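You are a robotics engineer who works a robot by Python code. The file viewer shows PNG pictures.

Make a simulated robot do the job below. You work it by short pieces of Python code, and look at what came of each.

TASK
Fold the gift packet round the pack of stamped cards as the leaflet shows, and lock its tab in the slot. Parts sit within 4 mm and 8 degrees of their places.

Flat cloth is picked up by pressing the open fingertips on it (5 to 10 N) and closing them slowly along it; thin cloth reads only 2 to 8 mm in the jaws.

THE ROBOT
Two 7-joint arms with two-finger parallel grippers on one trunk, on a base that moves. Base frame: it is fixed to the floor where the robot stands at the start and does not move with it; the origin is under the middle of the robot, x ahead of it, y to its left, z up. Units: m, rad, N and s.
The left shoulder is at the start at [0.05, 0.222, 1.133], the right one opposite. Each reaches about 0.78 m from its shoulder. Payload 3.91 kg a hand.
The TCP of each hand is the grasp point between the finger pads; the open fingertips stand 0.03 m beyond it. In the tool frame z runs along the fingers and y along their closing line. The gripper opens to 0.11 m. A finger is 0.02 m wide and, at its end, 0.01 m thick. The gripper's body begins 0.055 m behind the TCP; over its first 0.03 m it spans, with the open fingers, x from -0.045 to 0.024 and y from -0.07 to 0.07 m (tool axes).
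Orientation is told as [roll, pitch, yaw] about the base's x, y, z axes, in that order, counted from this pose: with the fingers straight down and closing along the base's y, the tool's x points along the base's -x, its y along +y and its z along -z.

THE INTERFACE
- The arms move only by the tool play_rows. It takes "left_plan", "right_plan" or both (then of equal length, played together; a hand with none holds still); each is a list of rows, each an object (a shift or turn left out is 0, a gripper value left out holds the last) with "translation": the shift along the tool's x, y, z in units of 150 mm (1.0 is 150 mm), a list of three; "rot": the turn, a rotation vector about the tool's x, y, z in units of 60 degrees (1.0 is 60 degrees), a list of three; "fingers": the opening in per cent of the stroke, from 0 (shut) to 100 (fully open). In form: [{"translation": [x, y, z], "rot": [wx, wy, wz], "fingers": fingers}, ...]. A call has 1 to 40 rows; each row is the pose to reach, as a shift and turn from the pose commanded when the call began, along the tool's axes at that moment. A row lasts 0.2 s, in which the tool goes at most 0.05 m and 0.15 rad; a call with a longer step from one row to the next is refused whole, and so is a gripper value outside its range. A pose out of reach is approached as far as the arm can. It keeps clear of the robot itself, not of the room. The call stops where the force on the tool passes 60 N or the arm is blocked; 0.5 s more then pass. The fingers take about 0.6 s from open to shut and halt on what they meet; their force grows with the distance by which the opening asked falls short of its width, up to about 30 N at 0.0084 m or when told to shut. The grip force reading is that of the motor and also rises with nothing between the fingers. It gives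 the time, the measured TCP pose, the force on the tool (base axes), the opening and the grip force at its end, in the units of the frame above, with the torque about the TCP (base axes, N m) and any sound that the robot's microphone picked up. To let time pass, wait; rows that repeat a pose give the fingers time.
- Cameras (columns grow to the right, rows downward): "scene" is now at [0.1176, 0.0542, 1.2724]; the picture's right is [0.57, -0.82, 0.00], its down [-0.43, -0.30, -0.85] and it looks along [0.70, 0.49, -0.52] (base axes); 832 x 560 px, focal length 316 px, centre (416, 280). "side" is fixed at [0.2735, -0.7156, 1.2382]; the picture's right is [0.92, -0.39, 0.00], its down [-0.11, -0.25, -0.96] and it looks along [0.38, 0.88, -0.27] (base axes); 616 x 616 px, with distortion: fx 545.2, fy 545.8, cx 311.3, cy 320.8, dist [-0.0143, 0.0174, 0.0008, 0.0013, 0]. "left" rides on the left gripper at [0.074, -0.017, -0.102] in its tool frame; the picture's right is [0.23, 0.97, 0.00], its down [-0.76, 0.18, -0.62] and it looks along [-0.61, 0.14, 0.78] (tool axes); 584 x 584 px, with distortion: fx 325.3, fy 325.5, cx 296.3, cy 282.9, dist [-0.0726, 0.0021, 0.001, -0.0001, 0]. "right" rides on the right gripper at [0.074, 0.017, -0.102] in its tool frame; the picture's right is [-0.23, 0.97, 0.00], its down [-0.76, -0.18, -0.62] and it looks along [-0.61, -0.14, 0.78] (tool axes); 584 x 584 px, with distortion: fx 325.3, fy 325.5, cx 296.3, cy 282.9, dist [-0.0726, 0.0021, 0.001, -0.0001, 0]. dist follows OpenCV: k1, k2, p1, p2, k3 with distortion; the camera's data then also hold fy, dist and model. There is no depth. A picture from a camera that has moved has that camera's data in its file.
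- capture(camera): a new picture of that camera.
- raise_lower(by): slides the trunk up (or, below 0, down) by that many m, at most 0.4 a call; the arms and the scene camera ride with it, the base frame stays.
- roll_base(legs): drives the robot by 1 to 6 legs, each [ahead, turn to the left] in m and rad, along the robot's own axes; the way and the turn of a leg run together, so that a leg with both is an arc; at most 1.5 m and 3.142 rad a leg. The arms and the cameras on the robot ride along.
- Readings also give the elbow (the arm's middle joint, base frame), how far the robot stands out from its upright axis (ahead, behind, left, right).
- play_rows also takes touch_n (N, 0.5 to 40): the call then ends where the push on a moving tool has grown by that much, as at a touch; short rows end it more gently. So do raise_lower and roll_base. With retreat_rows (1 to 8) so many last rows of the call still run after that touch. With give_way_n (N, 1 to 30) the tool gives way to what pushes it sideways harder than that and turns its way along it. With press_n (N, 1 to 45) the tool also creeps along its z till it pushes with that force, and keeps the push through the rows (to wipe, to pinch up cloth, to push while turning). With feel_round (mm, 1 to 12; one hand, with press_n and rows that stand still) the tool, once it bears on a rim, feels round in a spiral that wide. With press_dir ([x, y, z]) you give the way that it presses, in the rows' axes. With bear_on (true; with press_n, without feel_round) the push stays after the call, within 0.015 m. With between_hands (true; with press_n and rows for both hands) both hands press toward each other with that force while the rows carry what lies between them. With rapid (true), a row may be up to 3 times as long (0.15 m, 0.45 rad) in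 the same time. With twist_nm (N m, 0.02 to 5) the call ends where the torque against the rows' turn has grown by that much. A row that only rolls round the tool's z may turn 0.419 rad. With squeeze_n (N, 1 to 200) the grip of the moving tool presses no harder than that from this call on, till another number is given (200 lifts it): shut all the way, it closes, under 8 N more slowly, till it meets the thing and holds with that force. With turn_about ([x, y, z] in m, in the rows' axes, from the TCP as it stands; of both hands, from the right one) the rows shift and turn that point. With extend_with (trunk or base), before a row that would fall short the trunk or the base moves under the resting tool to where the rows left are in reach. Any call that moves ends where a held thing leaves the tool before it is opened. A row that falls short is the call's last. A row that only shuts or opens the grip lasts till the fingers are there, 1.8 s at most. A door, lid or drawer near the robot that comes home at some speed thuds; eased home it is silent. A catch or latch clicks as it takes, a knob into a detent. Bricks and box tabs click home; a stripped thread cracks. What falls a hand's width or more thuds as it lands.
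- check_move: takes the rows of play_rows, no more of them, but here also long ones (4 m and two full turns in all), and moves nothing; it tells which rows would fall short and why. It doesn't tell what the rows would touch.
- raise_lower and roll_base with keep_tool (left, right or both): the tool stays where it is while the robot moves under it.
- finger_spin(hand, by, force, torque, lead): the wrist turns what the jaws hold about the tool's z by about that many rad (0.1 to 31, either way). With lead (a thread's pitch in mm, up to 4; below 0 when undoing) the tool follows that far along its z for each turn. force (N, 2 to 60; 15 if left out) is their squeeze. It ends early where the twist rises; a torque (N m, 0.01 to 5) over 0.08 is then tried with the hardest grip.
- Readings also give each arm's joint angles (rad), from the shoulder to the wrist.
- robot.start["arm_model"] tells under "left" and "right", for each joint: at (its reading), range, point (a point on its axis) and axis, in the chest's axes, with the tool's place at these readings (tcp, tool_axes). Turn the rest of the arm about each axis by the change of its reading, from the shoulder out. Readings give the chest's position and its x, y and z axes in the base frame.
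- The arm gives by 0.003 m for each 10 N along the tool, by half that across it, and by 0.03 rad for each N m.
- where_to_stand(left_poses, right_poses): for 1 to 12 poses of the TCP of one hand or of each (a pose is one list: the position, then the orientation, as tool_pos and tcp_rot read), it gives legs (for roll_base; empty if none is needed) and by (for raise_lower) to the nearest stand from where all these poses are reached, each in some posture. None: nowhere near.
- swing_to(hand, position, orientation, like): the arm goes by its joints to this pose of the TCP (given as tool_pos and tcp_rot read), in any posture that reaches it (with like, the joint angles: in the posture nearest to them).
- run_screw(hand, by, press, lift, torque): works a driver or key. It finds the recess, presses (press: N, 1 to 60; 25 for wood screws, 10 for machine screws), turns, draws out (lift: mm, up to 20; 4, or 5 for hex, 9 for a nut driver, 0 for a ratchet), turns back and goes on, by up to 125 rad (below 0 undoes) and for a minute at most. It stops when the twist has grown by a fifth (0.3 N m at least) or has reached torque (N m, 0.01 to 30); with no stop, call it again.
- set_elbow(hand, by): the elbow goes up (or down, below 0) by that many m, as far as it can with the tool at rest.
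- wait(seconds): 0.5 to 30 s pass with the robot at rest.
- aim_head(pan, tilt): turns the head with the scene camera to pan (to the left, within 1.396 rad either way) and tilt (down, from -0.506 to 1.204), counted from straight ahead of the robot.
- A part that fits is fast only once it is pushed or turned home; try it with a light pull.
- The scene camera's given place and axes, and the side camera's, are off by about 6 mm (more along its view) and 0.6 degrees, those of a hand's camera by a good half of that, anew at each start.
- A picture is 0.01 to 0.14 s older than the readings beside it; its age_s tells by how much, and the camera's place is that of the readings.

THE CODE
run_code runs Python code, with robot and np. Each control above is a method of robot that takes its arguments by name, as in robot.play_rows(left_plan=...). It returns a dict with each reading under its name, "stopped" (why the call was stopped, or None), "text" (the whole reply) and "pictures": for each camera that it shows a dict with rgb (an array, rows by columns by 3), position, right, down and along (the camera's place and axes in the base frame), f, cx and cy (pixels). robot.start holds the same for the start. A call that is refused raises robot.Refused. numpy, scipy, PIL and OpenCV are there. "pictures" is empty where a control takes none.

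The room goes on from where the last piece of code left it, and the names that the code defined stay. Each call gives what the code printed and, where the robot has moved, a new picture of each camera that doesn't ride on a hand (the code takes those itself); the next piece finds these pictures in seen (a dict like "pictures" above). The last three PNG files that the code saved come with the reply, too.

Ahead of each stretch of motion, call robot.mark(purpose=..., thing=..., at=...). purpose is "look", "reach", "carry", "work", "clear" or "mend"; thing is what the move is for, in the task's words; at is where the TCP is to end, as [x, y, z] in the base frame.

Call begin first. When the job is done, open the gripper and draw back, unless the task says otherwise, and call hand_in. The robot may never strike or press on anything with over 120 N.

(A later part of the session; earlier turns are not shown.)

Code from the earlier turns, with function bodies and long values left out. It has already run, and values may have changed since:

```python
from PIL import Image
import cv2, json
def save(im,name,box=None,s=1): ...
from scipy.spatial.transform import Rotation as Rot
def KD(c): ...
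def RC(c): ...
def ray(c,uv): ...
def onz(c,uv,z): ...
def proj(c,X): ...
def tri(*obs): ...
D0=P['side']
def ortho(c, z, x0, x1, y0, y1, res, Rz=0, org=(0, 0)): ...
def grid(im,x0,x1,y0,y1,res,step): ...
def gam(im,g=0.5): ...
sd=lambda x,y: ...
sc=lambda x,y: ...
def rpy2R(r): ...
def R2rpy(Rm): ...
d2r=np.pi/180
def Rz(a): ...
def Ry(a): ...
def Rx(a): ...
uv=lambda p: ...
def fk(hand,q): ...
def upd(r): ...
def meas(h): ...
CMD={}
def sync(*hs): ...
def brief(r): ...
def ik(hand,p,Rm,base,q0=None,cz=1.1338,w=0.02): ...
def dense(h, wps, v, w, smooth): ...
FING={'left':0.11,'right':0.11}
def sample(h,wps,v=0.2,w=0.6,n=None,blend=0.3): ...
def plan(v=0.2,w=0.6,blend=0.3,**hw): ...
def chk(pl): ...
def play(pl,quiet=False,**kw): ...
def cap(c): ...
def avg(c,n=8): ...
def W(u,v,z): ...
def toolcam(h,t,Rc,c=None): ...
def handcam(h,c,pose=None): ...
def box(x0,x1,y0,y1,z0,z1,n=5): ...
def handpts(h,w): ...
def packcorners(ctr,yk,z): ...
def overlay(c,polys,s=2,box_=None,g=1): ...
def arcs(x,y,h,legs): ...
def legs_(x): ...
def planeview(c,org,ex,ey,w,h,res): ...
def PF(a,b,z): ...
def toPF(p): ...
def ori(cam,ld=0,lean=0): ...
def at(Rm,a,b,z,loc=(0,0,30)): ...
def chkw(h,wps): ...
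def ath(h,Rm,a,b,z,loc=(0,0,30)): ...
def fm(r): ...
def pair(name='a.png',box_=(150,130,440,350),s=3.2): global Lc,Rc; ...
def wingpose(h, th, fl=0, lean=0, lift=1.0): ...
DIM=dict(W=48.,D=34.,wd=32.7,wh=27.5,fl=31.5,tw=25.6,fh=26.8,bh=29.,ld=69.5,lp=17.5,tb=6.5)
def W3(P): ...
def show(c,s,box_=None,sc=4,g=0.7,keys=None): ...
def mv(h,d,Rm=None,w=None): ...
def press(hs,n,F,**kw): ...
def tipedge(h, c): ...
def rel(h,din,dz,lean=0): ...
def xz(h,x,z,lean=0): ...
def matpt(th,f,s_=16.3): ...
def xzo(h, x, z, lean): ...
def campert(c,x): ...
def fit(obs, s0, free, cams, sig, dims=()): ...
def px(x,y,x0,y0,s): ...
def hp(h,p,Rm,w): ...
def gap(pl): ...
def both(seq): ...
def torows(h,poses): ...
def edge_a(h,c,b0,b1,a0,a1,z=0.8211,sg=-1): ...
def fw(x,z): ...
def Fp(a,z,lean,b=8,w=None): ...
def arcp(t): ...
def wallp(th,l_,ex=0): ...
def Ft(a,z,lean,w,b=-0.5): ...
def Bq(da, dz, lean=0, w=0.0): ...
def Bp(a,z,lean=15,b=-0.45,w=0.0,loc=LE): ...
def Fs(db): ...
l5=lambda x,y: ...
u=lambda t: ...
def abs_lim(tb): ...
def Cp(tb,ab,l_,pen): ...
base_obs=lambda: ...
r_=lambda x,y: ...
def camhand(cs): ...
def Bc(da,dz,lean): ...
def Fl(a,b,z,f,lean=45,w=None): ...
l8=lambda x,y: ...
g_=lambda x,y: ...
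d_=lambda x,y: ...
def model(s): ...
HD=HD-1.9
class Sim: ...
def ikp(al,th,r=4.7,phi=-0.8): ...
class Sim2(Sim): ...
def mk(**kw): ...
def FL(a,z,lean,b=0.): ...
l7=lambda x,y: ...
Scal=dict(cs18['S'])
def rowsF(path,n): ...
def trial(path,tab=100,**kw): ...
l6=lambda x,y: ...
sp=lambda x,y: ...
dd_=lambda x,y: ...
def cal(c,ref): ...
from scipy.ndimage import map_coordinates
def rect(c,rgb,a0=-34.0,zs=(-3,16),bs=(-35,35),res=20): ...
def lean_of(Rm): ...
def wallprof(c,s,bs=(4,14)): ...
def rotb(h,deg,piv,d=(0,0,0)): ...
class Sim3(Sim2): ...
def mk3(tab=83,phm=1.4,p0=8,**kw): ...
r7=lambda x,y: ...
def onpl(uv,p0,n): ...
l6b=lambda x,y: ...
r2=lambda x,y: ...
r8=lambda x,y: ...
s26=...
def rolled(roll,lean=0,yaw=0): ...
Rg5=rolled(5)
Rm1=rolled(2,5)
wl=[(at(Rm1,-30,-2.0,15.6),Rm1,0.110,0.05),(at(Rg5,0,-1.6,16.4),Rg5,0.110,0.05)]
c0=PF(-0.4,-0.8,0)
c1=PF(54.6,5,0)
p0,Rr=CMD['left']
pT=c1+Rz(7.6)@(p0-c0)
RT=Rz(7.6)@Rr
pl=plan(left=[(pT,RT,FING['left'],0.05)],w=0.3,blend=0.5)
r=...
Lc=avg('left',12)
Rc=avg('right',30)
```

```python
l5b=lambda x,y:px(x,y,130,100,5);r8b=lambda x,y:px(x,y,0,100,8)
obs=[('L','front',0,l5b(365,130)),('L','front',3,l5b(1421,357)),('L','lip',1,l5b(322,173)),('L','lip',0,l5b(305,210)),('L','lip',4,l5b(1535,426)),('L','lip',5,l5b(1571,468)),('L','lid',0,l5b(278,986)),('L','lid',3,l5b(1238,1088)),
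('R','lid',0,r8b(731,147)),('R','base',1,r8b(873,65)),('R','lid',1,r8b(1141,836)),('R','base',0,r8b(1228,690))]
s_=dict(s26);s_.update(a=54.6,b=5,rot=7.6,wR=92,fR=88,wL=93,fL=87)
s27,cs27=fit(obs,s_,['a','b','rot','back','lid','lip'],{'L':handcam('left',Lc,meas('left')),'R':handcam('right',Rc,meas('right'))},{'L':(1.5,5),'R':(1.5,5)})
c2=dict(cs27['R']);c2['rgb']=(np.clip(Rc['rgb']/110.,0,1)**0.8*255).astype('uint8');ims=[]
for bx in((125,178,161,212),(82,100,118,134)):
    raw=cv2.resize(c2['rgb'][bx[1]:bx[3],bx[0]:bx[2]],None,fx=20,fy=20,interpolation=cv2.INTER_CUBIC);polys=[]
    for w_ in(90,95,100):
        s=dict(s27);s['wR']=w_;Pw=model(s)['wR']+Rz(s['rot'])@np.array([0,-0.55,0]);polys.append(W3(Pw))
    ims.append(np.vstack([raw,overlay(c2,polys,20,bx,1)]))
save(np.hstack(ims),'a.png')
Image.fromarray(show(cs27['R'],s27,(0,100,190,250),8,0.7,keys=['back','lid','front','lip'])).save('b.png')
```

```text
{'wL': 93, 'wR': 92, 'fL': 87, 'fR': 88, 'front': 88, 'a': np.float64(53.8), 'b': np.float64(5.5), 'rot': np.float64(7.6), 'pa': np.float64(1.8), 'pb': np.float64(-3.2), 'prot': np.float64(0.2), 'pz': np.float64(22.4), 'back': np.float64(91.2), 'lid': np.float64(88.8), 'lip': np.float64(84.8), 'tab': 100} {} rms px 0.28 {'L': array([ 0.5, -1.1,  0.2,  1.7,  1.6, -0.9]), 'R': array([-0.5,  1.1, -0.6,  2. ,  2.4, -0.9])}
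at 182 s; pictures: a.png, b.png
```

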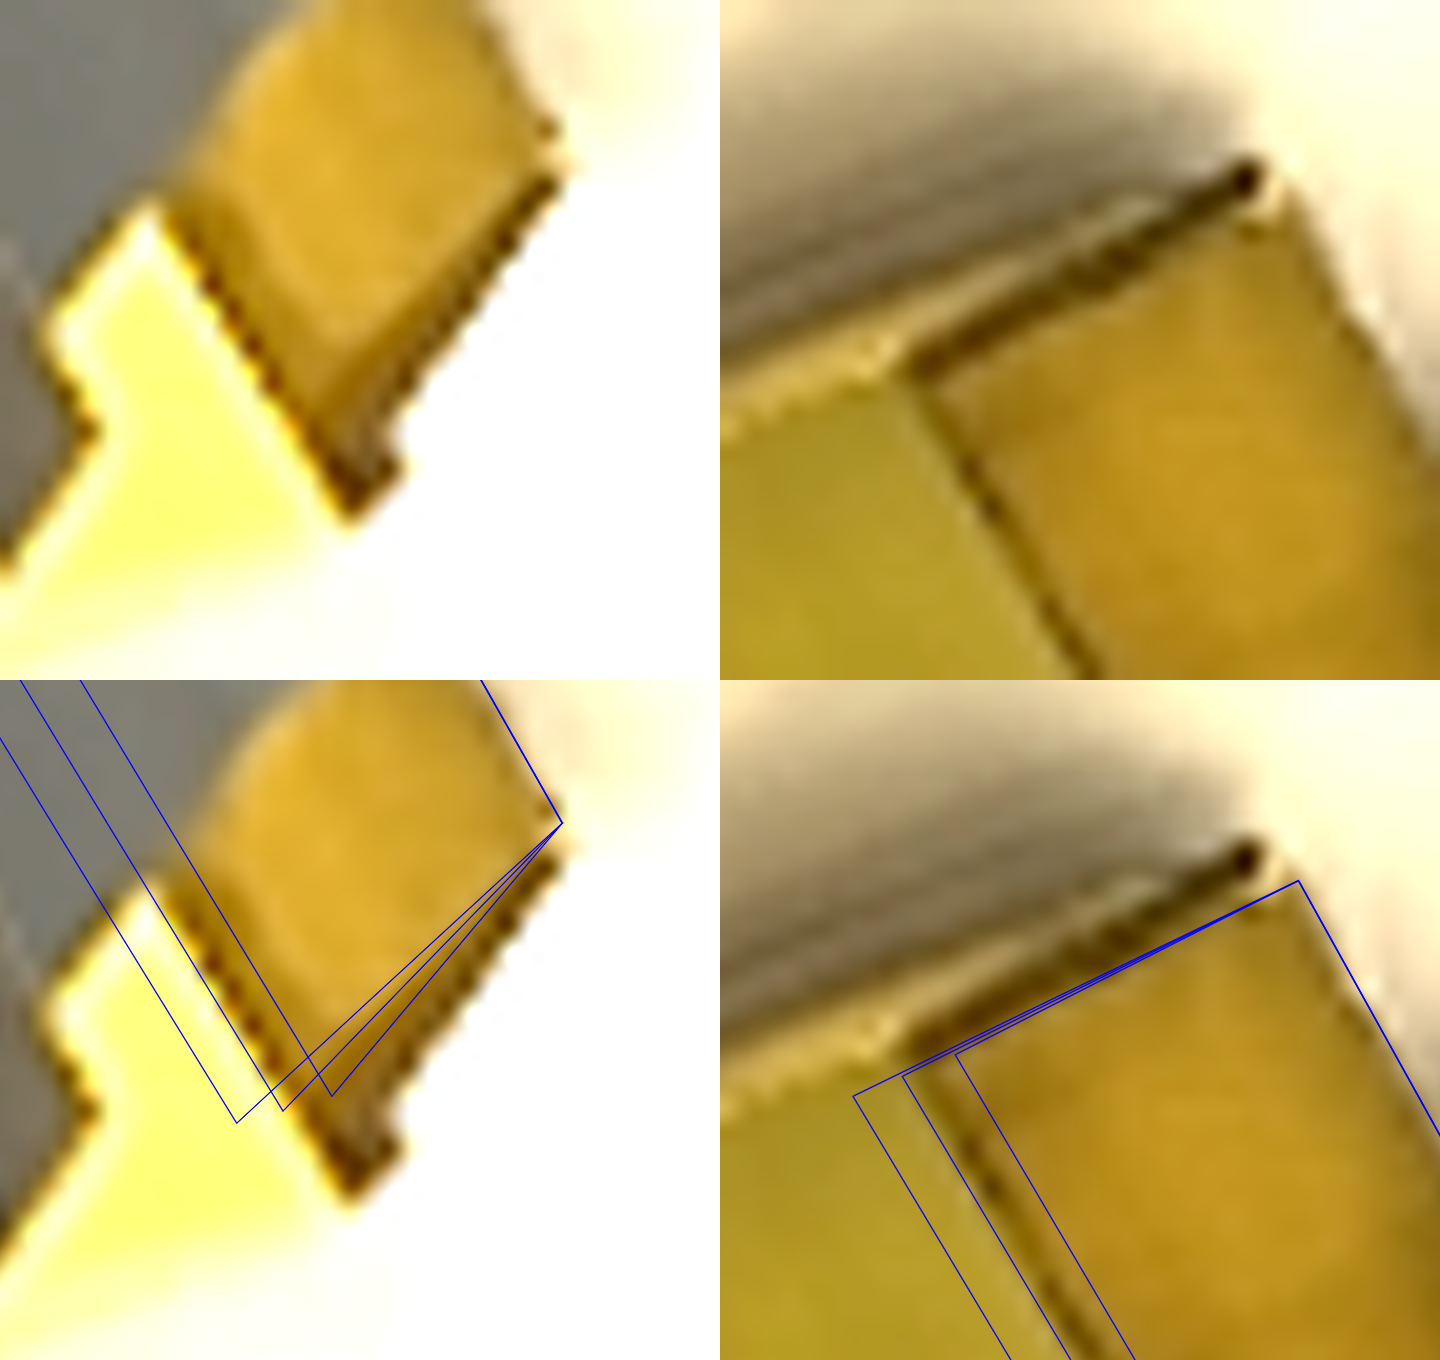

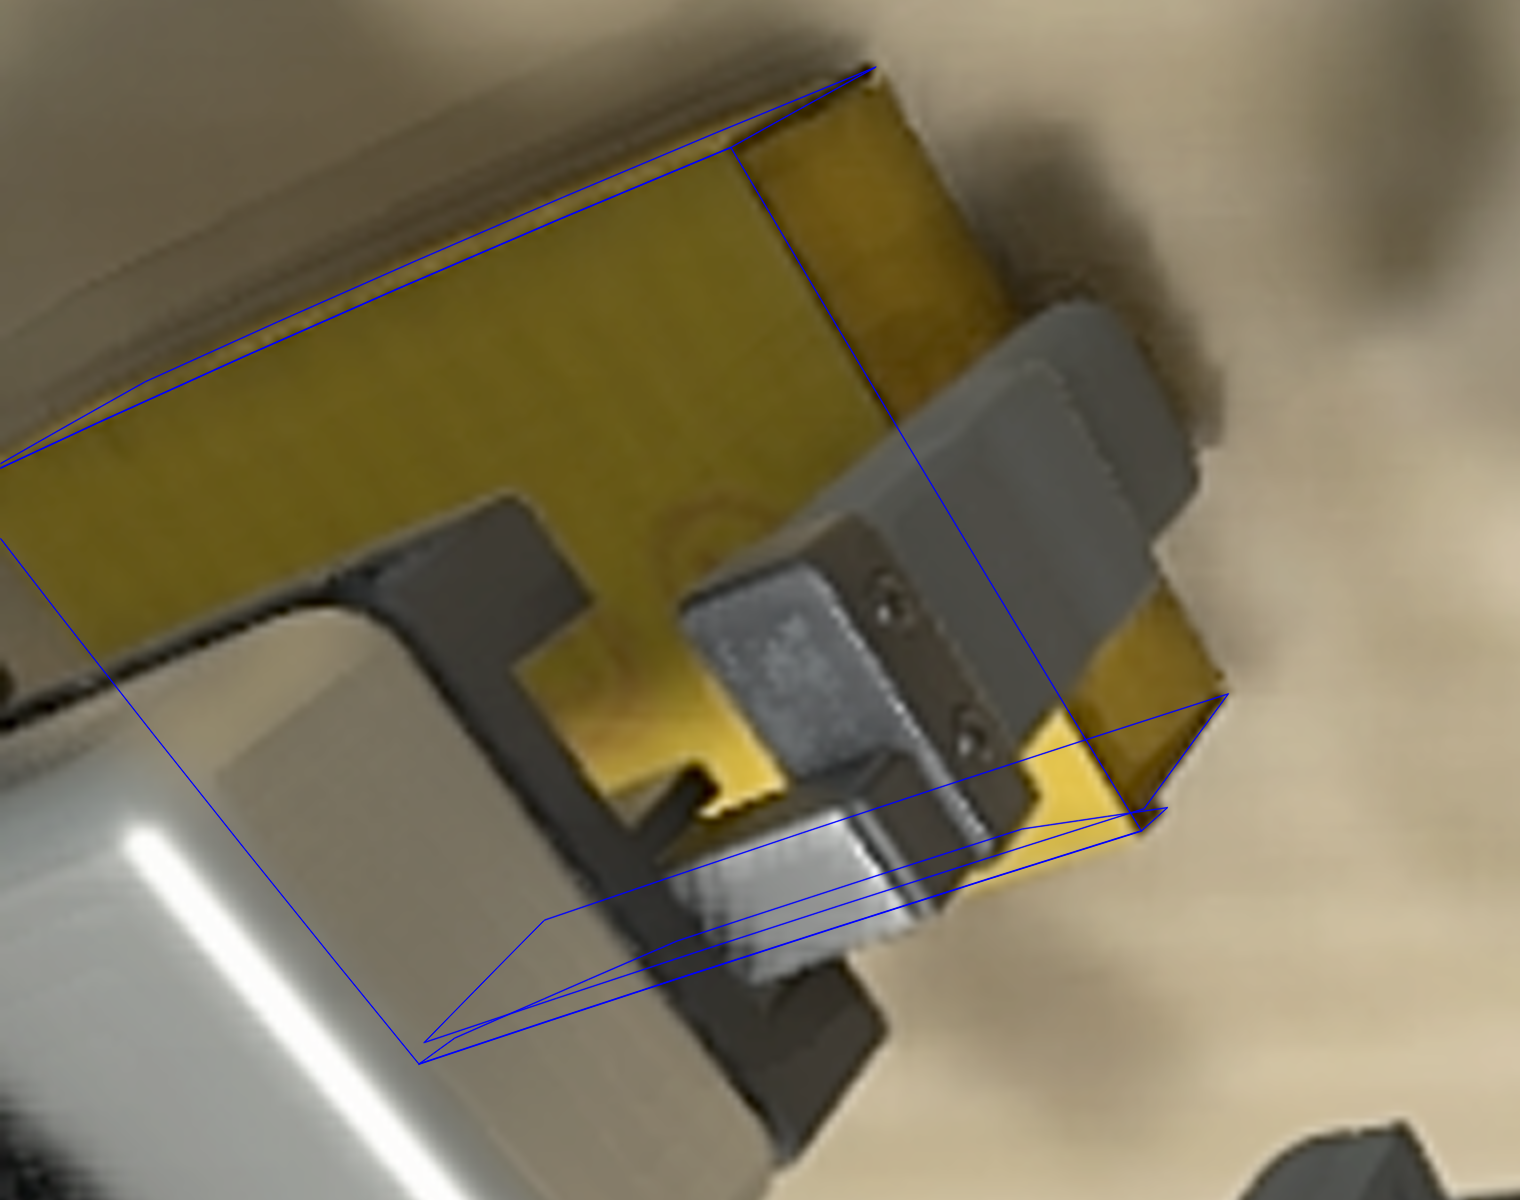

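```python
def edgeprof(c,rgb,s,side,l_rng,a_end=-32.3):
    sg=1 if side=='L' else -1;out=[]
    for w_ in np.arange(78,112,1.5):
        l=np.arange(*l_rng,0.5);t=w_*d2r
        Pn=np.c_[np.full(len(l),a_end),sg*(DIM['W']+0.55+l*np.cos(t)),0.6+l*np.sin(t)]@Rz(s['rot']).T+[s['a'],s['b'],0]
        uv=proj(c,W3(Pn));out.append((w_,*[map_coordinates(rgb[...,k].astype(float),[uv[:,1],uv[:,0]],order=3).mean() for k in(0,1,2)]))
    return np.array(out)
for rng in((12,17),(17,22),(22,25)):
    o=edgeprof(cs27['R'],Rc['rgb'],s27,'R',rng);print(rng,' '.join(f'{w:.0f}:{a:.0f}/{c:.0f}' for w,a,b,c in o))
```

```text
(12, 17) 78:79/40 80:52/13 81:40/-0 82:40/-2 84:46/1 86:52/4 87:57/6 88:60/6 90:61/4 92:64/4 93:68/5 94:73/7 96:78/10 98:82/13 99:86/15 100:88/16 102:90/17 104:91/17 105:91/17 106:92/17 108:92/16 110:92/16 111:91/15
(17, 22) 78:122/82 80:82/43 81:52/12 82:40/-2 84:45/1 86:53/6 87:56/5 88:57/2 90:58/-0 92:60/-1 93:64/1 94:69/4 96:74/8 98:77/10 99:78/11 100:79/11 102:79/10 104:76/9 105:72/7 106:71/6 108:78/9 110:90/14 111:104/19
(22, 25) 78:159/118 80:114/74 81:70/31 82:51/11 84:45/3 86:49/2 87:56/6 88:58/5 90:57/1 92:58/-1 93:61/1 94:66/3 96:69/5 98:69/5 99:75/5 100:93/12 102:116/23 104:144/37 105:175/49 106:201/57 108:214/58 110:217/55 111:217/52
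at 182 s; pictures: none, as the robot has not moved
```

```python
p0,Rr=CMD['left'];Rend=rolled(0,0,7.6)
wl=[(p0-Rr[:,2]*0.035,Rr,0.11,0.08),(at(Rend,46,45,100),Rend,0.11,0.16),(at(Rend,35,125,130),Rend,0.11,0.18)]
pl=plan(left=wl);chk(pl);print(gap(pl))
for p,Rm,f in pl['left'][:6]: print([toPF(p+Rm@np.array([0,sg*f/2,0.03])).round(0).tolist() for sg in(1,-1)])
robot.mark(purpose='clear',thing='gift packet',at=[float(x) for x in wl[-1][0]])
r=play(pl,quiet=True);fm(r)
Lc=avg('left',30);Rc=avg('right',20);Sc=avg('scene',12);Dd=avg('side',16)
save(gam(Lc['rgb'],0.7),'a.png',None,2)
save(gam(Rc['rgb'],0.7),'b.png',(0,90,190,250),7)
save(gam(Sc['rgb'],0.7),'c.png',(370,205,475,290),10)
```

```text
n 9 every row is in reach
[ 40.  35.  36.  42.  64.  90. 120. 145. 155.]
[[48.0, 61.0, 26.0], [62.0, -47.0, 16.0]]
[[48.0, 60.0, 38.0], [62.0, -49.0, 28.0]]
[[47.0, 61.0, 53.0], [62.0, -47.0, 44.0]]
[[45.0, 72.0, 71.0], [59.0, -37.0, 64.0]]
[[41.0, 91.0, 89.0], [55.0, -18.0, 87.0]]
[[37.0, 115.0, 105.0], [51.0, 6.0, 105.0]]
left tip [ 34.2 124.6 130.1] F [-1.32 -0.52 -0.2 ] M [ 0.025  0.033 -0.01 ] w 0.1101 g 0.0 q7 -1.981
right tip [  43.4 -174.3  138.4] F [-0.67 -0.04  0.3 ] M [-0.009  0.004 -0.01 ] w 0.1099 g 0.1 q7 1.178
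t 184.2 []
at 184 s; pictures: scene, side, a.png, b.png, c.png
```

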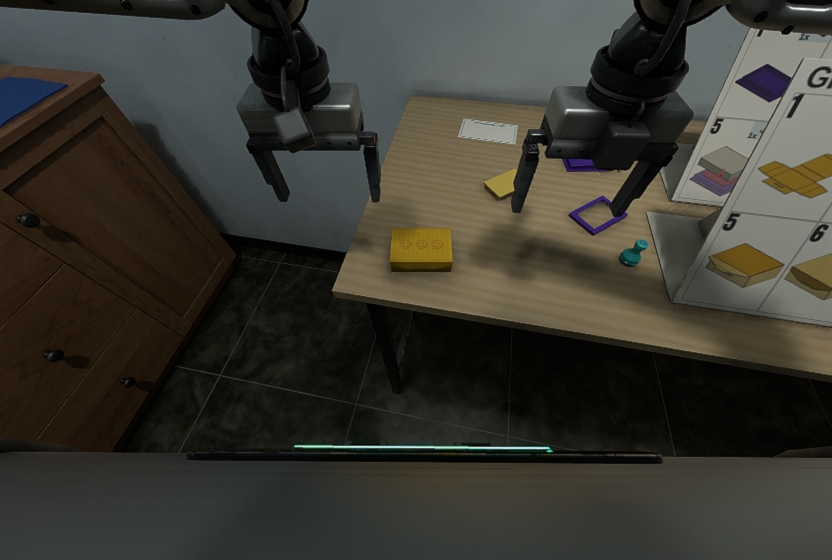

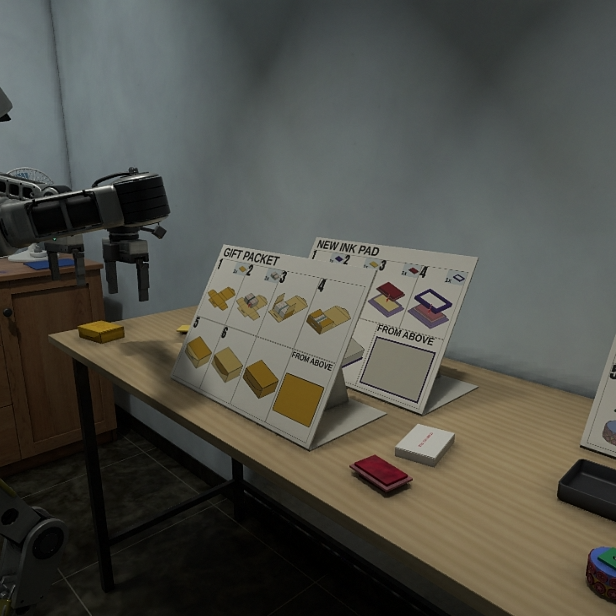

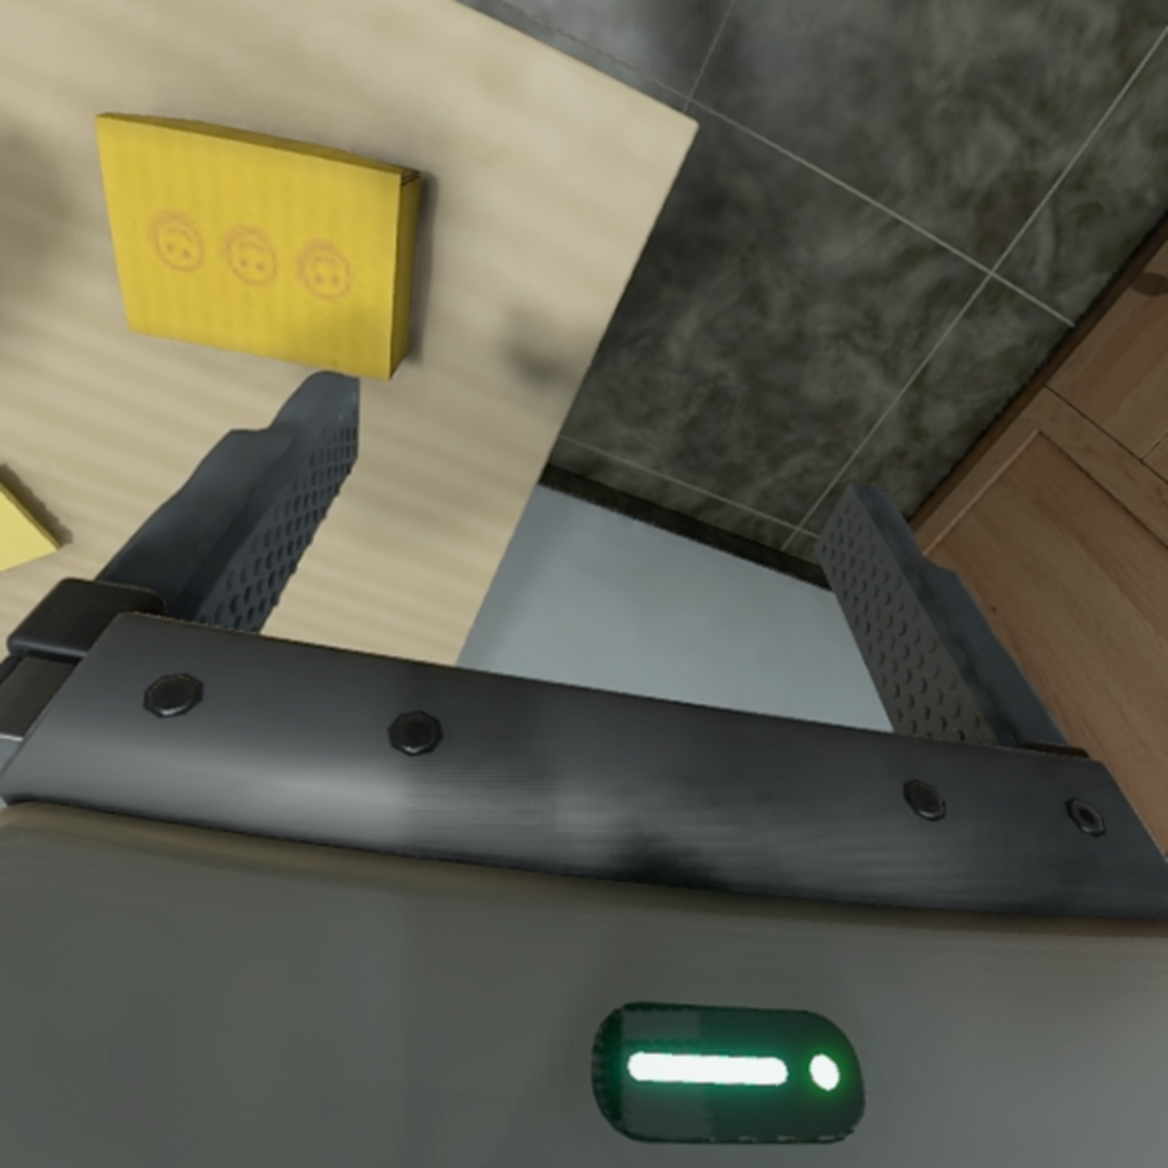

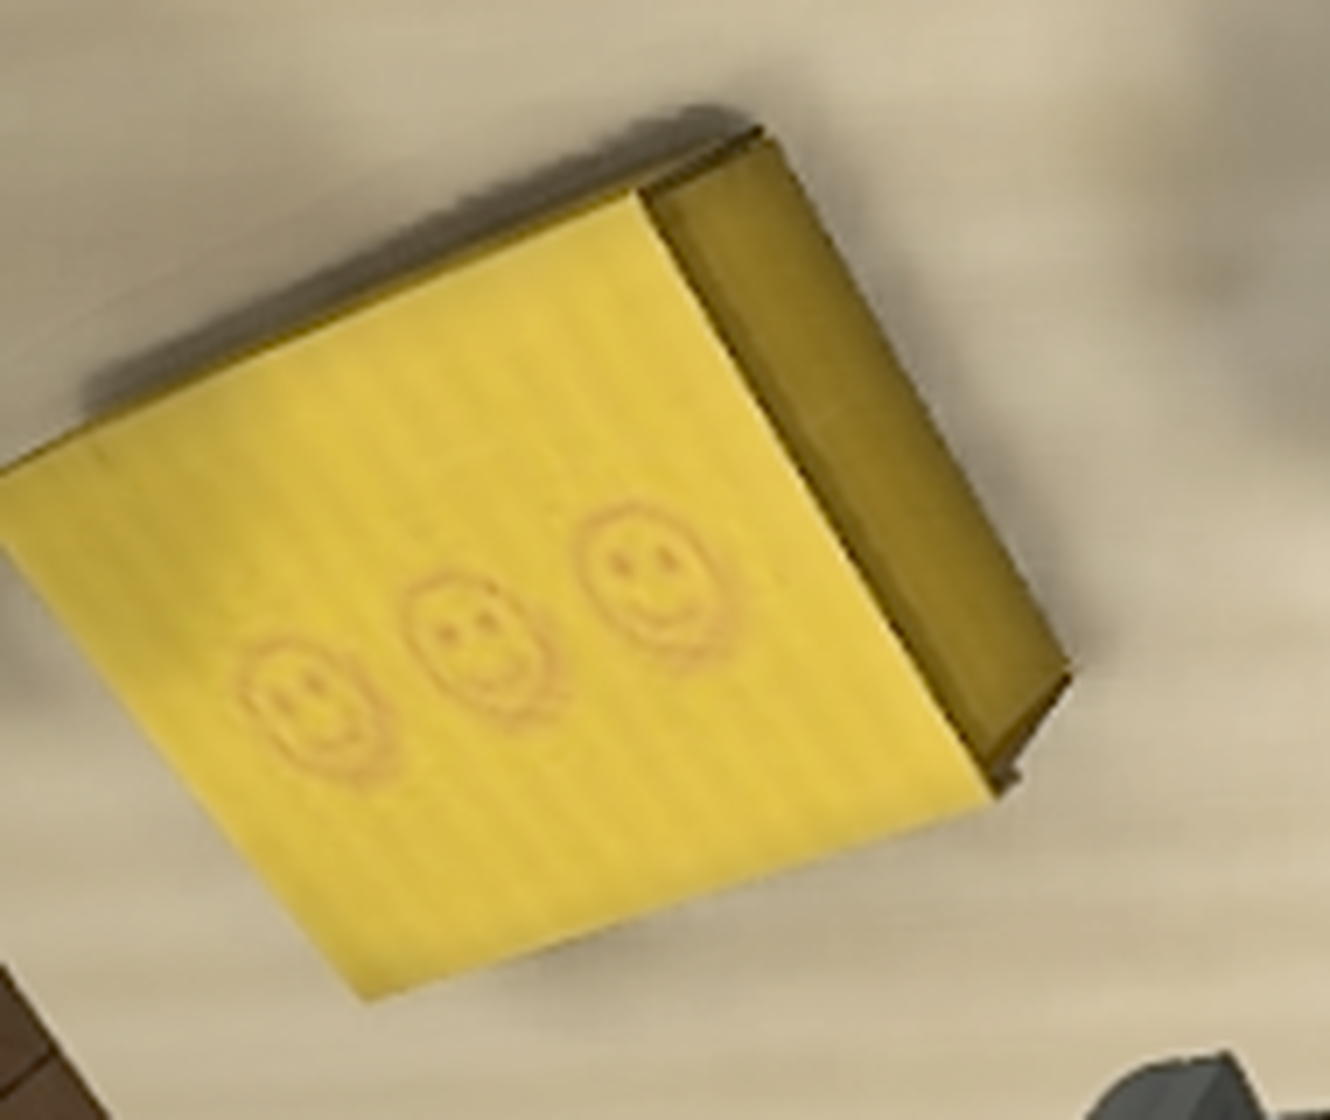

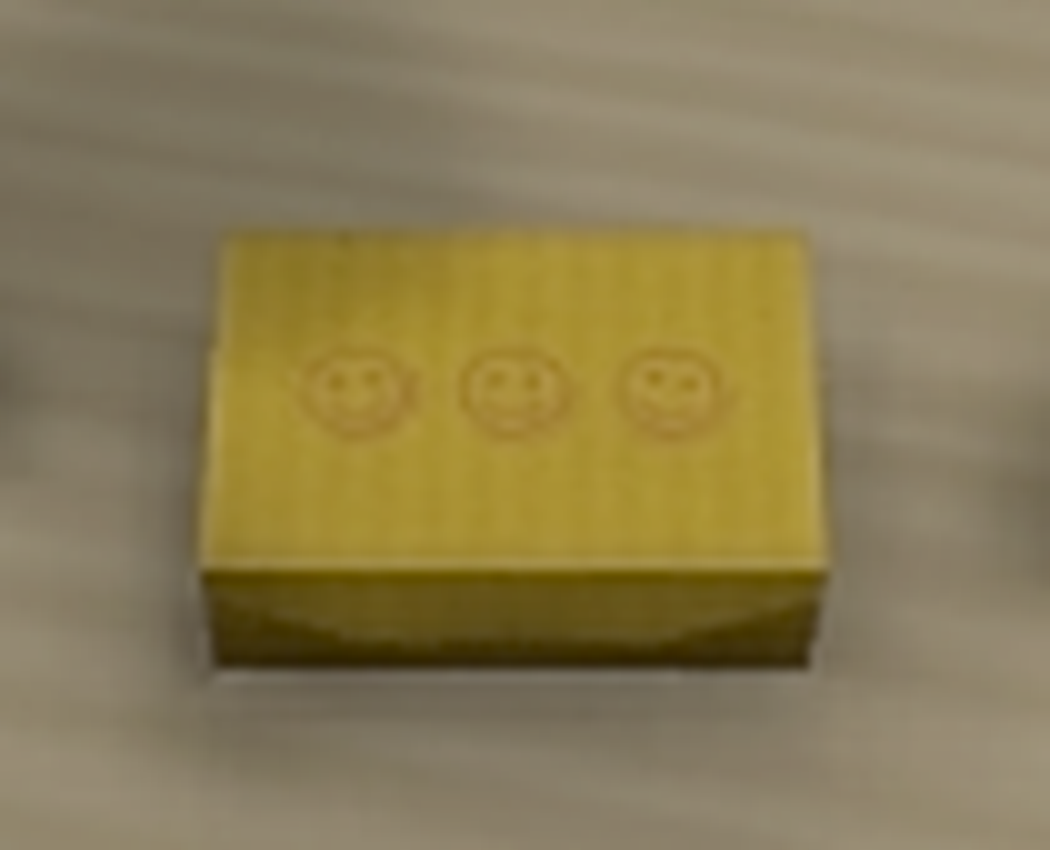

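```python
save(gam(Lc['rgb'],0.7),'a.png',(40,45,225,200),8)
c2=(np.clip(Lc['rgb']/140.,0,1)**0.9*255).astype('uint8')
save(np.hstack([cv2.resize(c2[78:108,188:220],None,fx=24,fy=24,interpolation=cv2.INTER_CUBIC),cv2.resize(c2[164:194,184:216],None,fx=24,fy=24,interpolation=cv2.INTER_CUBIC)]),'b.png')
```

```text
at 184 s; pictures: a.png, b.png
```

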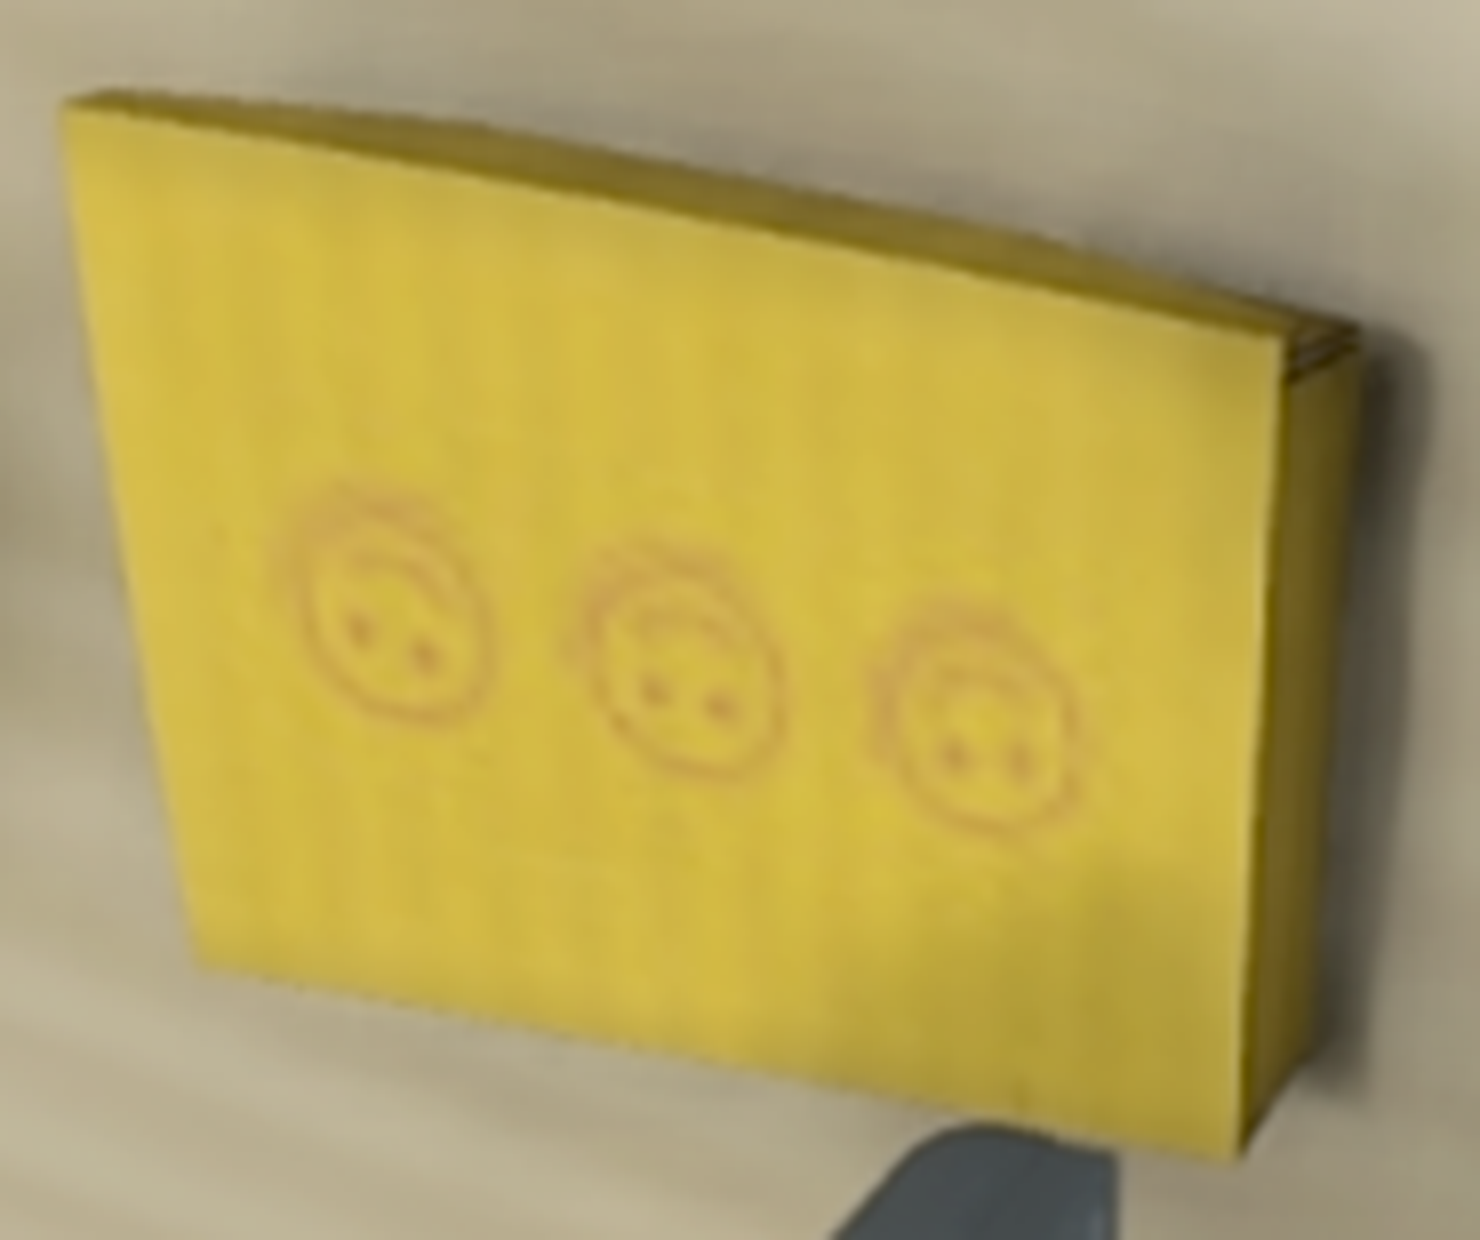

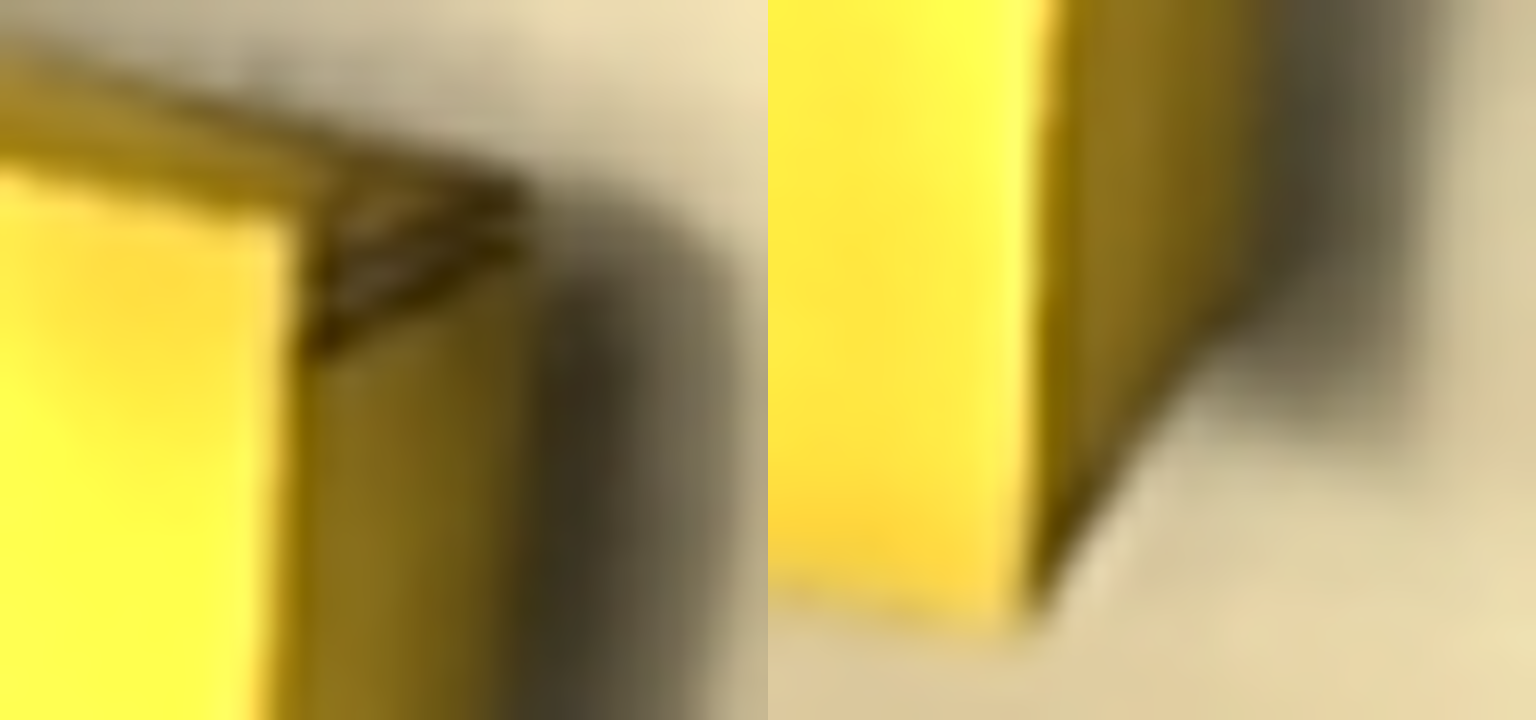

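```python
l8=lambda x,y:px(x,y,40,45,8);r7b=lambda x,y:px(x,y,0,90,7);s10_=lambda x,y:px(x,y,370,205,10)
obs=[('L','lid',1,l8(60,104)),('L','lid',2,l8(1286,340)),('L','lid',3,l8(1241,1163)),('L','lid',0,l8(196,968)),('L','base',3,l8(1360,326)),('L','base',2,l8(1313,1050)),('L','lip',1,l8(112,89)),
('R','lid',0,r7b(637,190)),('R','base',1,r7b(764,126)),('R','lid',1,r7b(998,801)),('R','base',0,r7b(1074,677)),('R','lid',2,r7b(366,1003)),('R','lip',1,r7b(1021,777)),
('S','lid',0,s10_(808,230)),('S','lid',3,s10_(222,230)),('S','lid',1,s10_(831,568)),('S','lid',2,s10_(199,568)),('S','base',0,s10_(812,667)),('S','base',3,s10_(213,668))]
s28,cs28=fit(obs,s27,['a','b','rot','back','lid','lip'],{'L':handcam('left',Lc,meas('left')),'R':handcam('right',Rc,meas('right')),'S':cal(Sc,Scal)},{'L':(2,6),'R':(2,6),'S':(2,3)})
c2=dict(cs28['L']);c2['rgb']=(np.clip(Lc['rgb']/140.,0,1)**0.9*255).astype('uint8');ims=[]
for bx in((190,80,216,102),(186,168,212,190)):
    raw=cv2.resize(c2['rgb'][bx[1]:bx[3],bx[0]:bx[2]],None,fx=28,fy=28,interpolation=cv2.INTER_CUBIC);polys=[]
    for w_ in(90,95,100):
        s=dict(s28);s['wL']=w_;polys.append(W3(model(s)['wL']+Rz(s['rot'])@np.array([0,0.55,0])))
    polys.append(W3(model(s28)['back'][2:]));polys.append(W3(model(s28)['front'][2:]))
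    ims.append(np.vstack([raw,overlay(c2,polys,28,bx,1)]))
save(np.hstack(ims),'a.png')
for ae in(-32.3,32.3):
  for rng in((12,17),(17,21)):
    o=edgeprof(cs28['L'],Lc['rgb'],s28,'L',rng,ae);print(ae,rng,' '.join(f'{w:.0f}:{a:.0f}' for w,a,b,c in o))
for rng in((12,17),(17,22)):
    o=edgeprof(cs28['R'],Rc['rgb'],s28,'R',rng);print('R',rng,' '.join(f'{w:.0f}:{a:.0f}' for w,a,b,c in o))
print(model(s28)['lid'].round(1),toPF(cs28['L']['position']).round(0))
```

```text
{'wL': 93, 'wR': 92, 'fL': 87, 'fR': 88, 'front': 88, 'a': np.float64(53.6), 'b': np.float64(5.5), 'rot': np.float64(7.7), 'pa': np.float64(1.8), 'pb': np.float64(-3.2), 'prot': np.float64(0.2), 'pz': np.float64(22.4), 'back': np.float64(91.2), 'lid': np.float64(88.4), 'lip': np.float64(84.2), 'tab': 100} {} rms px 0.28 {'L': array([ 1.3, -1.3, -2.3, -0.3,  3.3, -0.7]), 'R': array([-1.6,  1. , -1.5,  3.5,  0.6, -0.9]), 'S': array([ 0.3,  0.3, -1.5, -0.3,  0.3,  0.5])}
-32.3 (12, 17) 78:32 80:35 81:39 82:41 84:43 86:43 87:43 88:40 90:35 92:30 93:28 94:31 96:35 98:40 99:41 100:40 102:43 104:52 105:67 106:83 108:98 110:111 111:121
-32.3 (17, 21) 78:30 80:34 81:40 82:44 84:44 86:46 87:49 88:50 90:46 92:40 93:35 94:35 96:42 98:58 99:85 100:112 102:132 104:143 105:146 106:146 108:146 110:145 111:145
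32.3 (12, 17) 78:96 80:95 81:95 82:95 84:95 86:96 87:95 88:89 90:78 92:65 93:56 94:53 96:55 98:58 99:61 100:62 102:66 104:74 105:86 106:99 108:110 110:121 111:131
32.3 (17, 21) 78:116 80:115 81:114 82:112 84:111 86:112 87:113 88:108 90:90 92:64 93:50 94:52 96:58 98:71 99:94 100:120 102:141 104:151 105:154 106:154 108:153 110:153 111:152
R (12, 17) 78:85 80:57 81:41 82:38 84:42 86:47 87:52 88:55 90:57 92:60 93:64 94:70 96:76 98:82 99:88 100:93 102:96 104:98 105:99 106:100 108:100 110:100 111:100
R (17, 22) 78:142 80:107 81:71 82:46 84:44 86:51 87:56 88:57 90:58 92:60 93:64 94:71 96:78 98:85 99:88 100:90 102:90 104:87 105:84 106:84 108:90 110:100 111:111
[[ 92.8 -37.   29.6]
 [ 24.4 -46.3  30. ]
 [ 11.6  47.7  30. ]
 [ 80.   57.   29.6]] [-34.  94. 256.]
at 184 s; pictures: a.png
```

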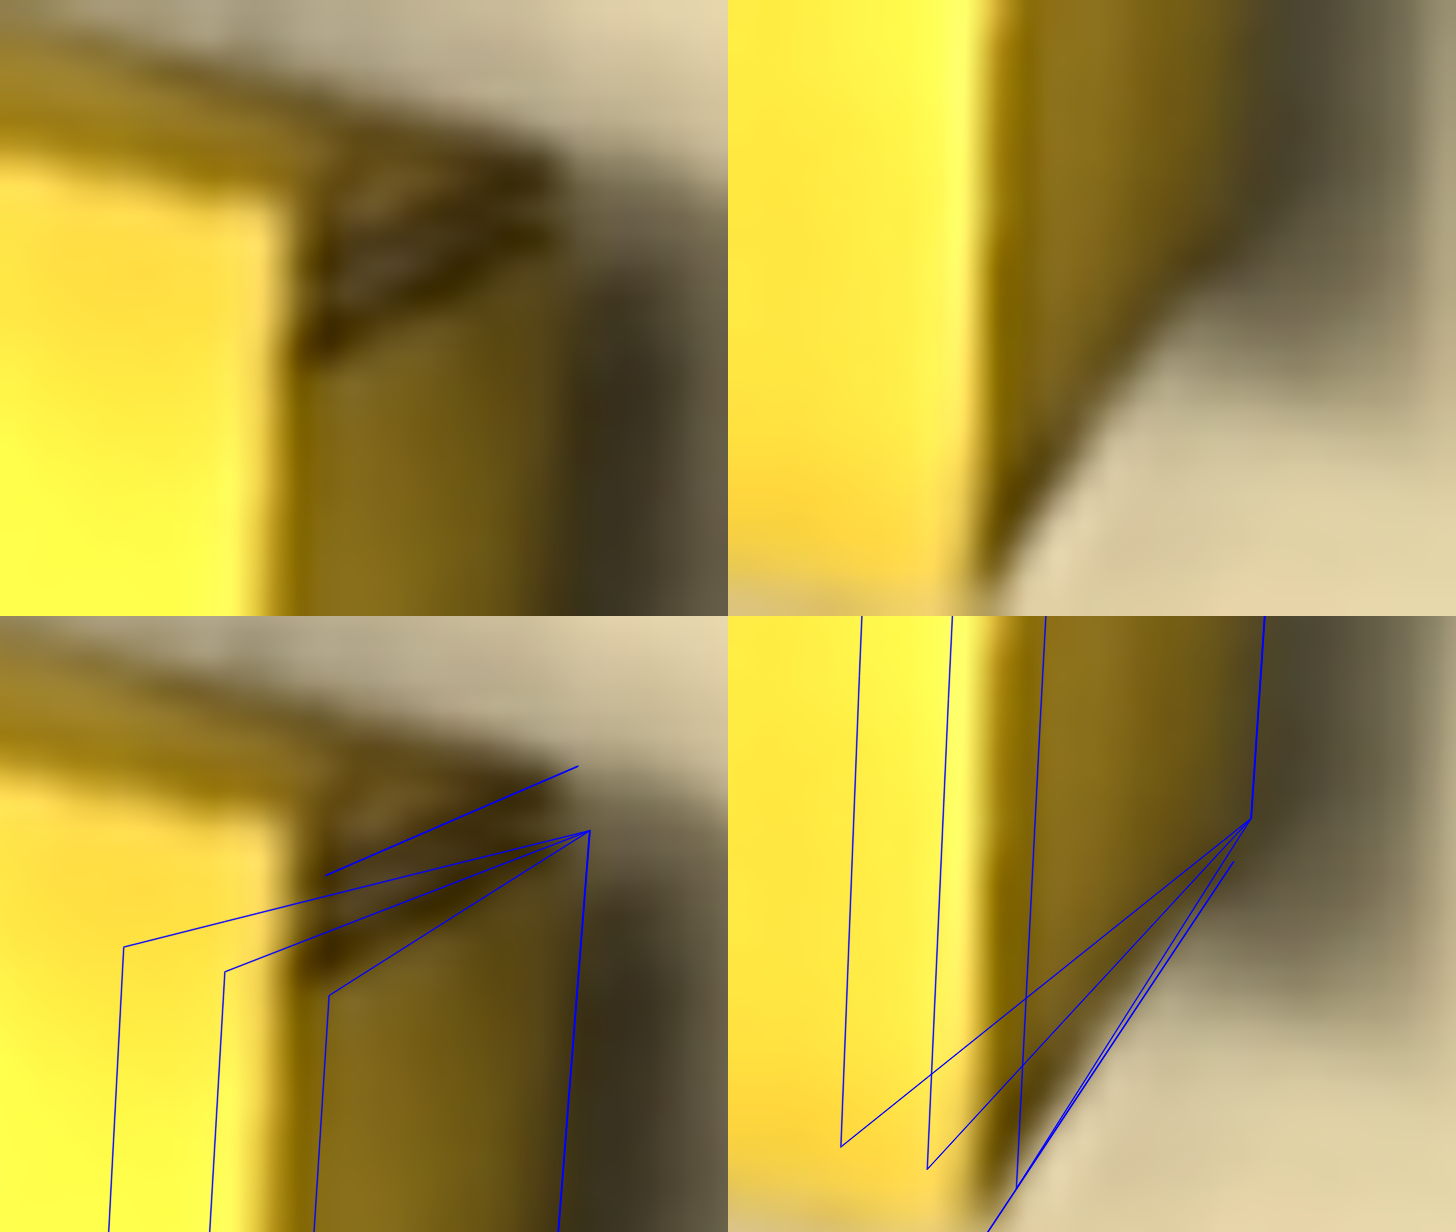

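```python
r=upd(robot.wait(seconds=3));fm(r)
Lc3=avg('left',20);Rc3=avg('right',20);Dd3=avg('side',12)
for n,A,B,bx in(('L',Lc,Lc3,(40,45,225,200)),('R',Rc,Rc3,(0,90,190,250))):
    a_=A['rgb'][bx[1]:bx[3],bx[0]:bx[2]].astype(float);b_=B['rgb'][bx[1]:bx[3],bx[0]:bx[2]].astype(float)
    print(n,'max diff',np.abs(a_-b_).mean(2).max().round(1),'mean',np.abs(a_-b_).mean().round(2))
save(np.hstack([gam(D0['rgb'],0.7)[200:616],gam(Dd3['rgb'],0.7)[200:616]]),'a.png',None,1.4)
save(gam(Dd3['rgb'],0.7),'b.png',(65,305,140,355),12)
```

```text
left tip [ 34.4 124.2 129.8] F [-0.07 -0.07 -0.02] M [ 0.001 -0.022 -0.02 ] w 0.1101 g 0.3 q7 -1.979
right tip [  43.5 -174.3  138.2] F [-0.01 -0.01  0.02] M [ 0.017  0.014 -0.01 ] w 0.1099 g 0.0 q7 1.178
t 187.2 []
L max diff 27.3 mean 0.69
R max diff 55.7 mean 1.01
at 187 s; pictures: scene, side, a.png, b.png
```

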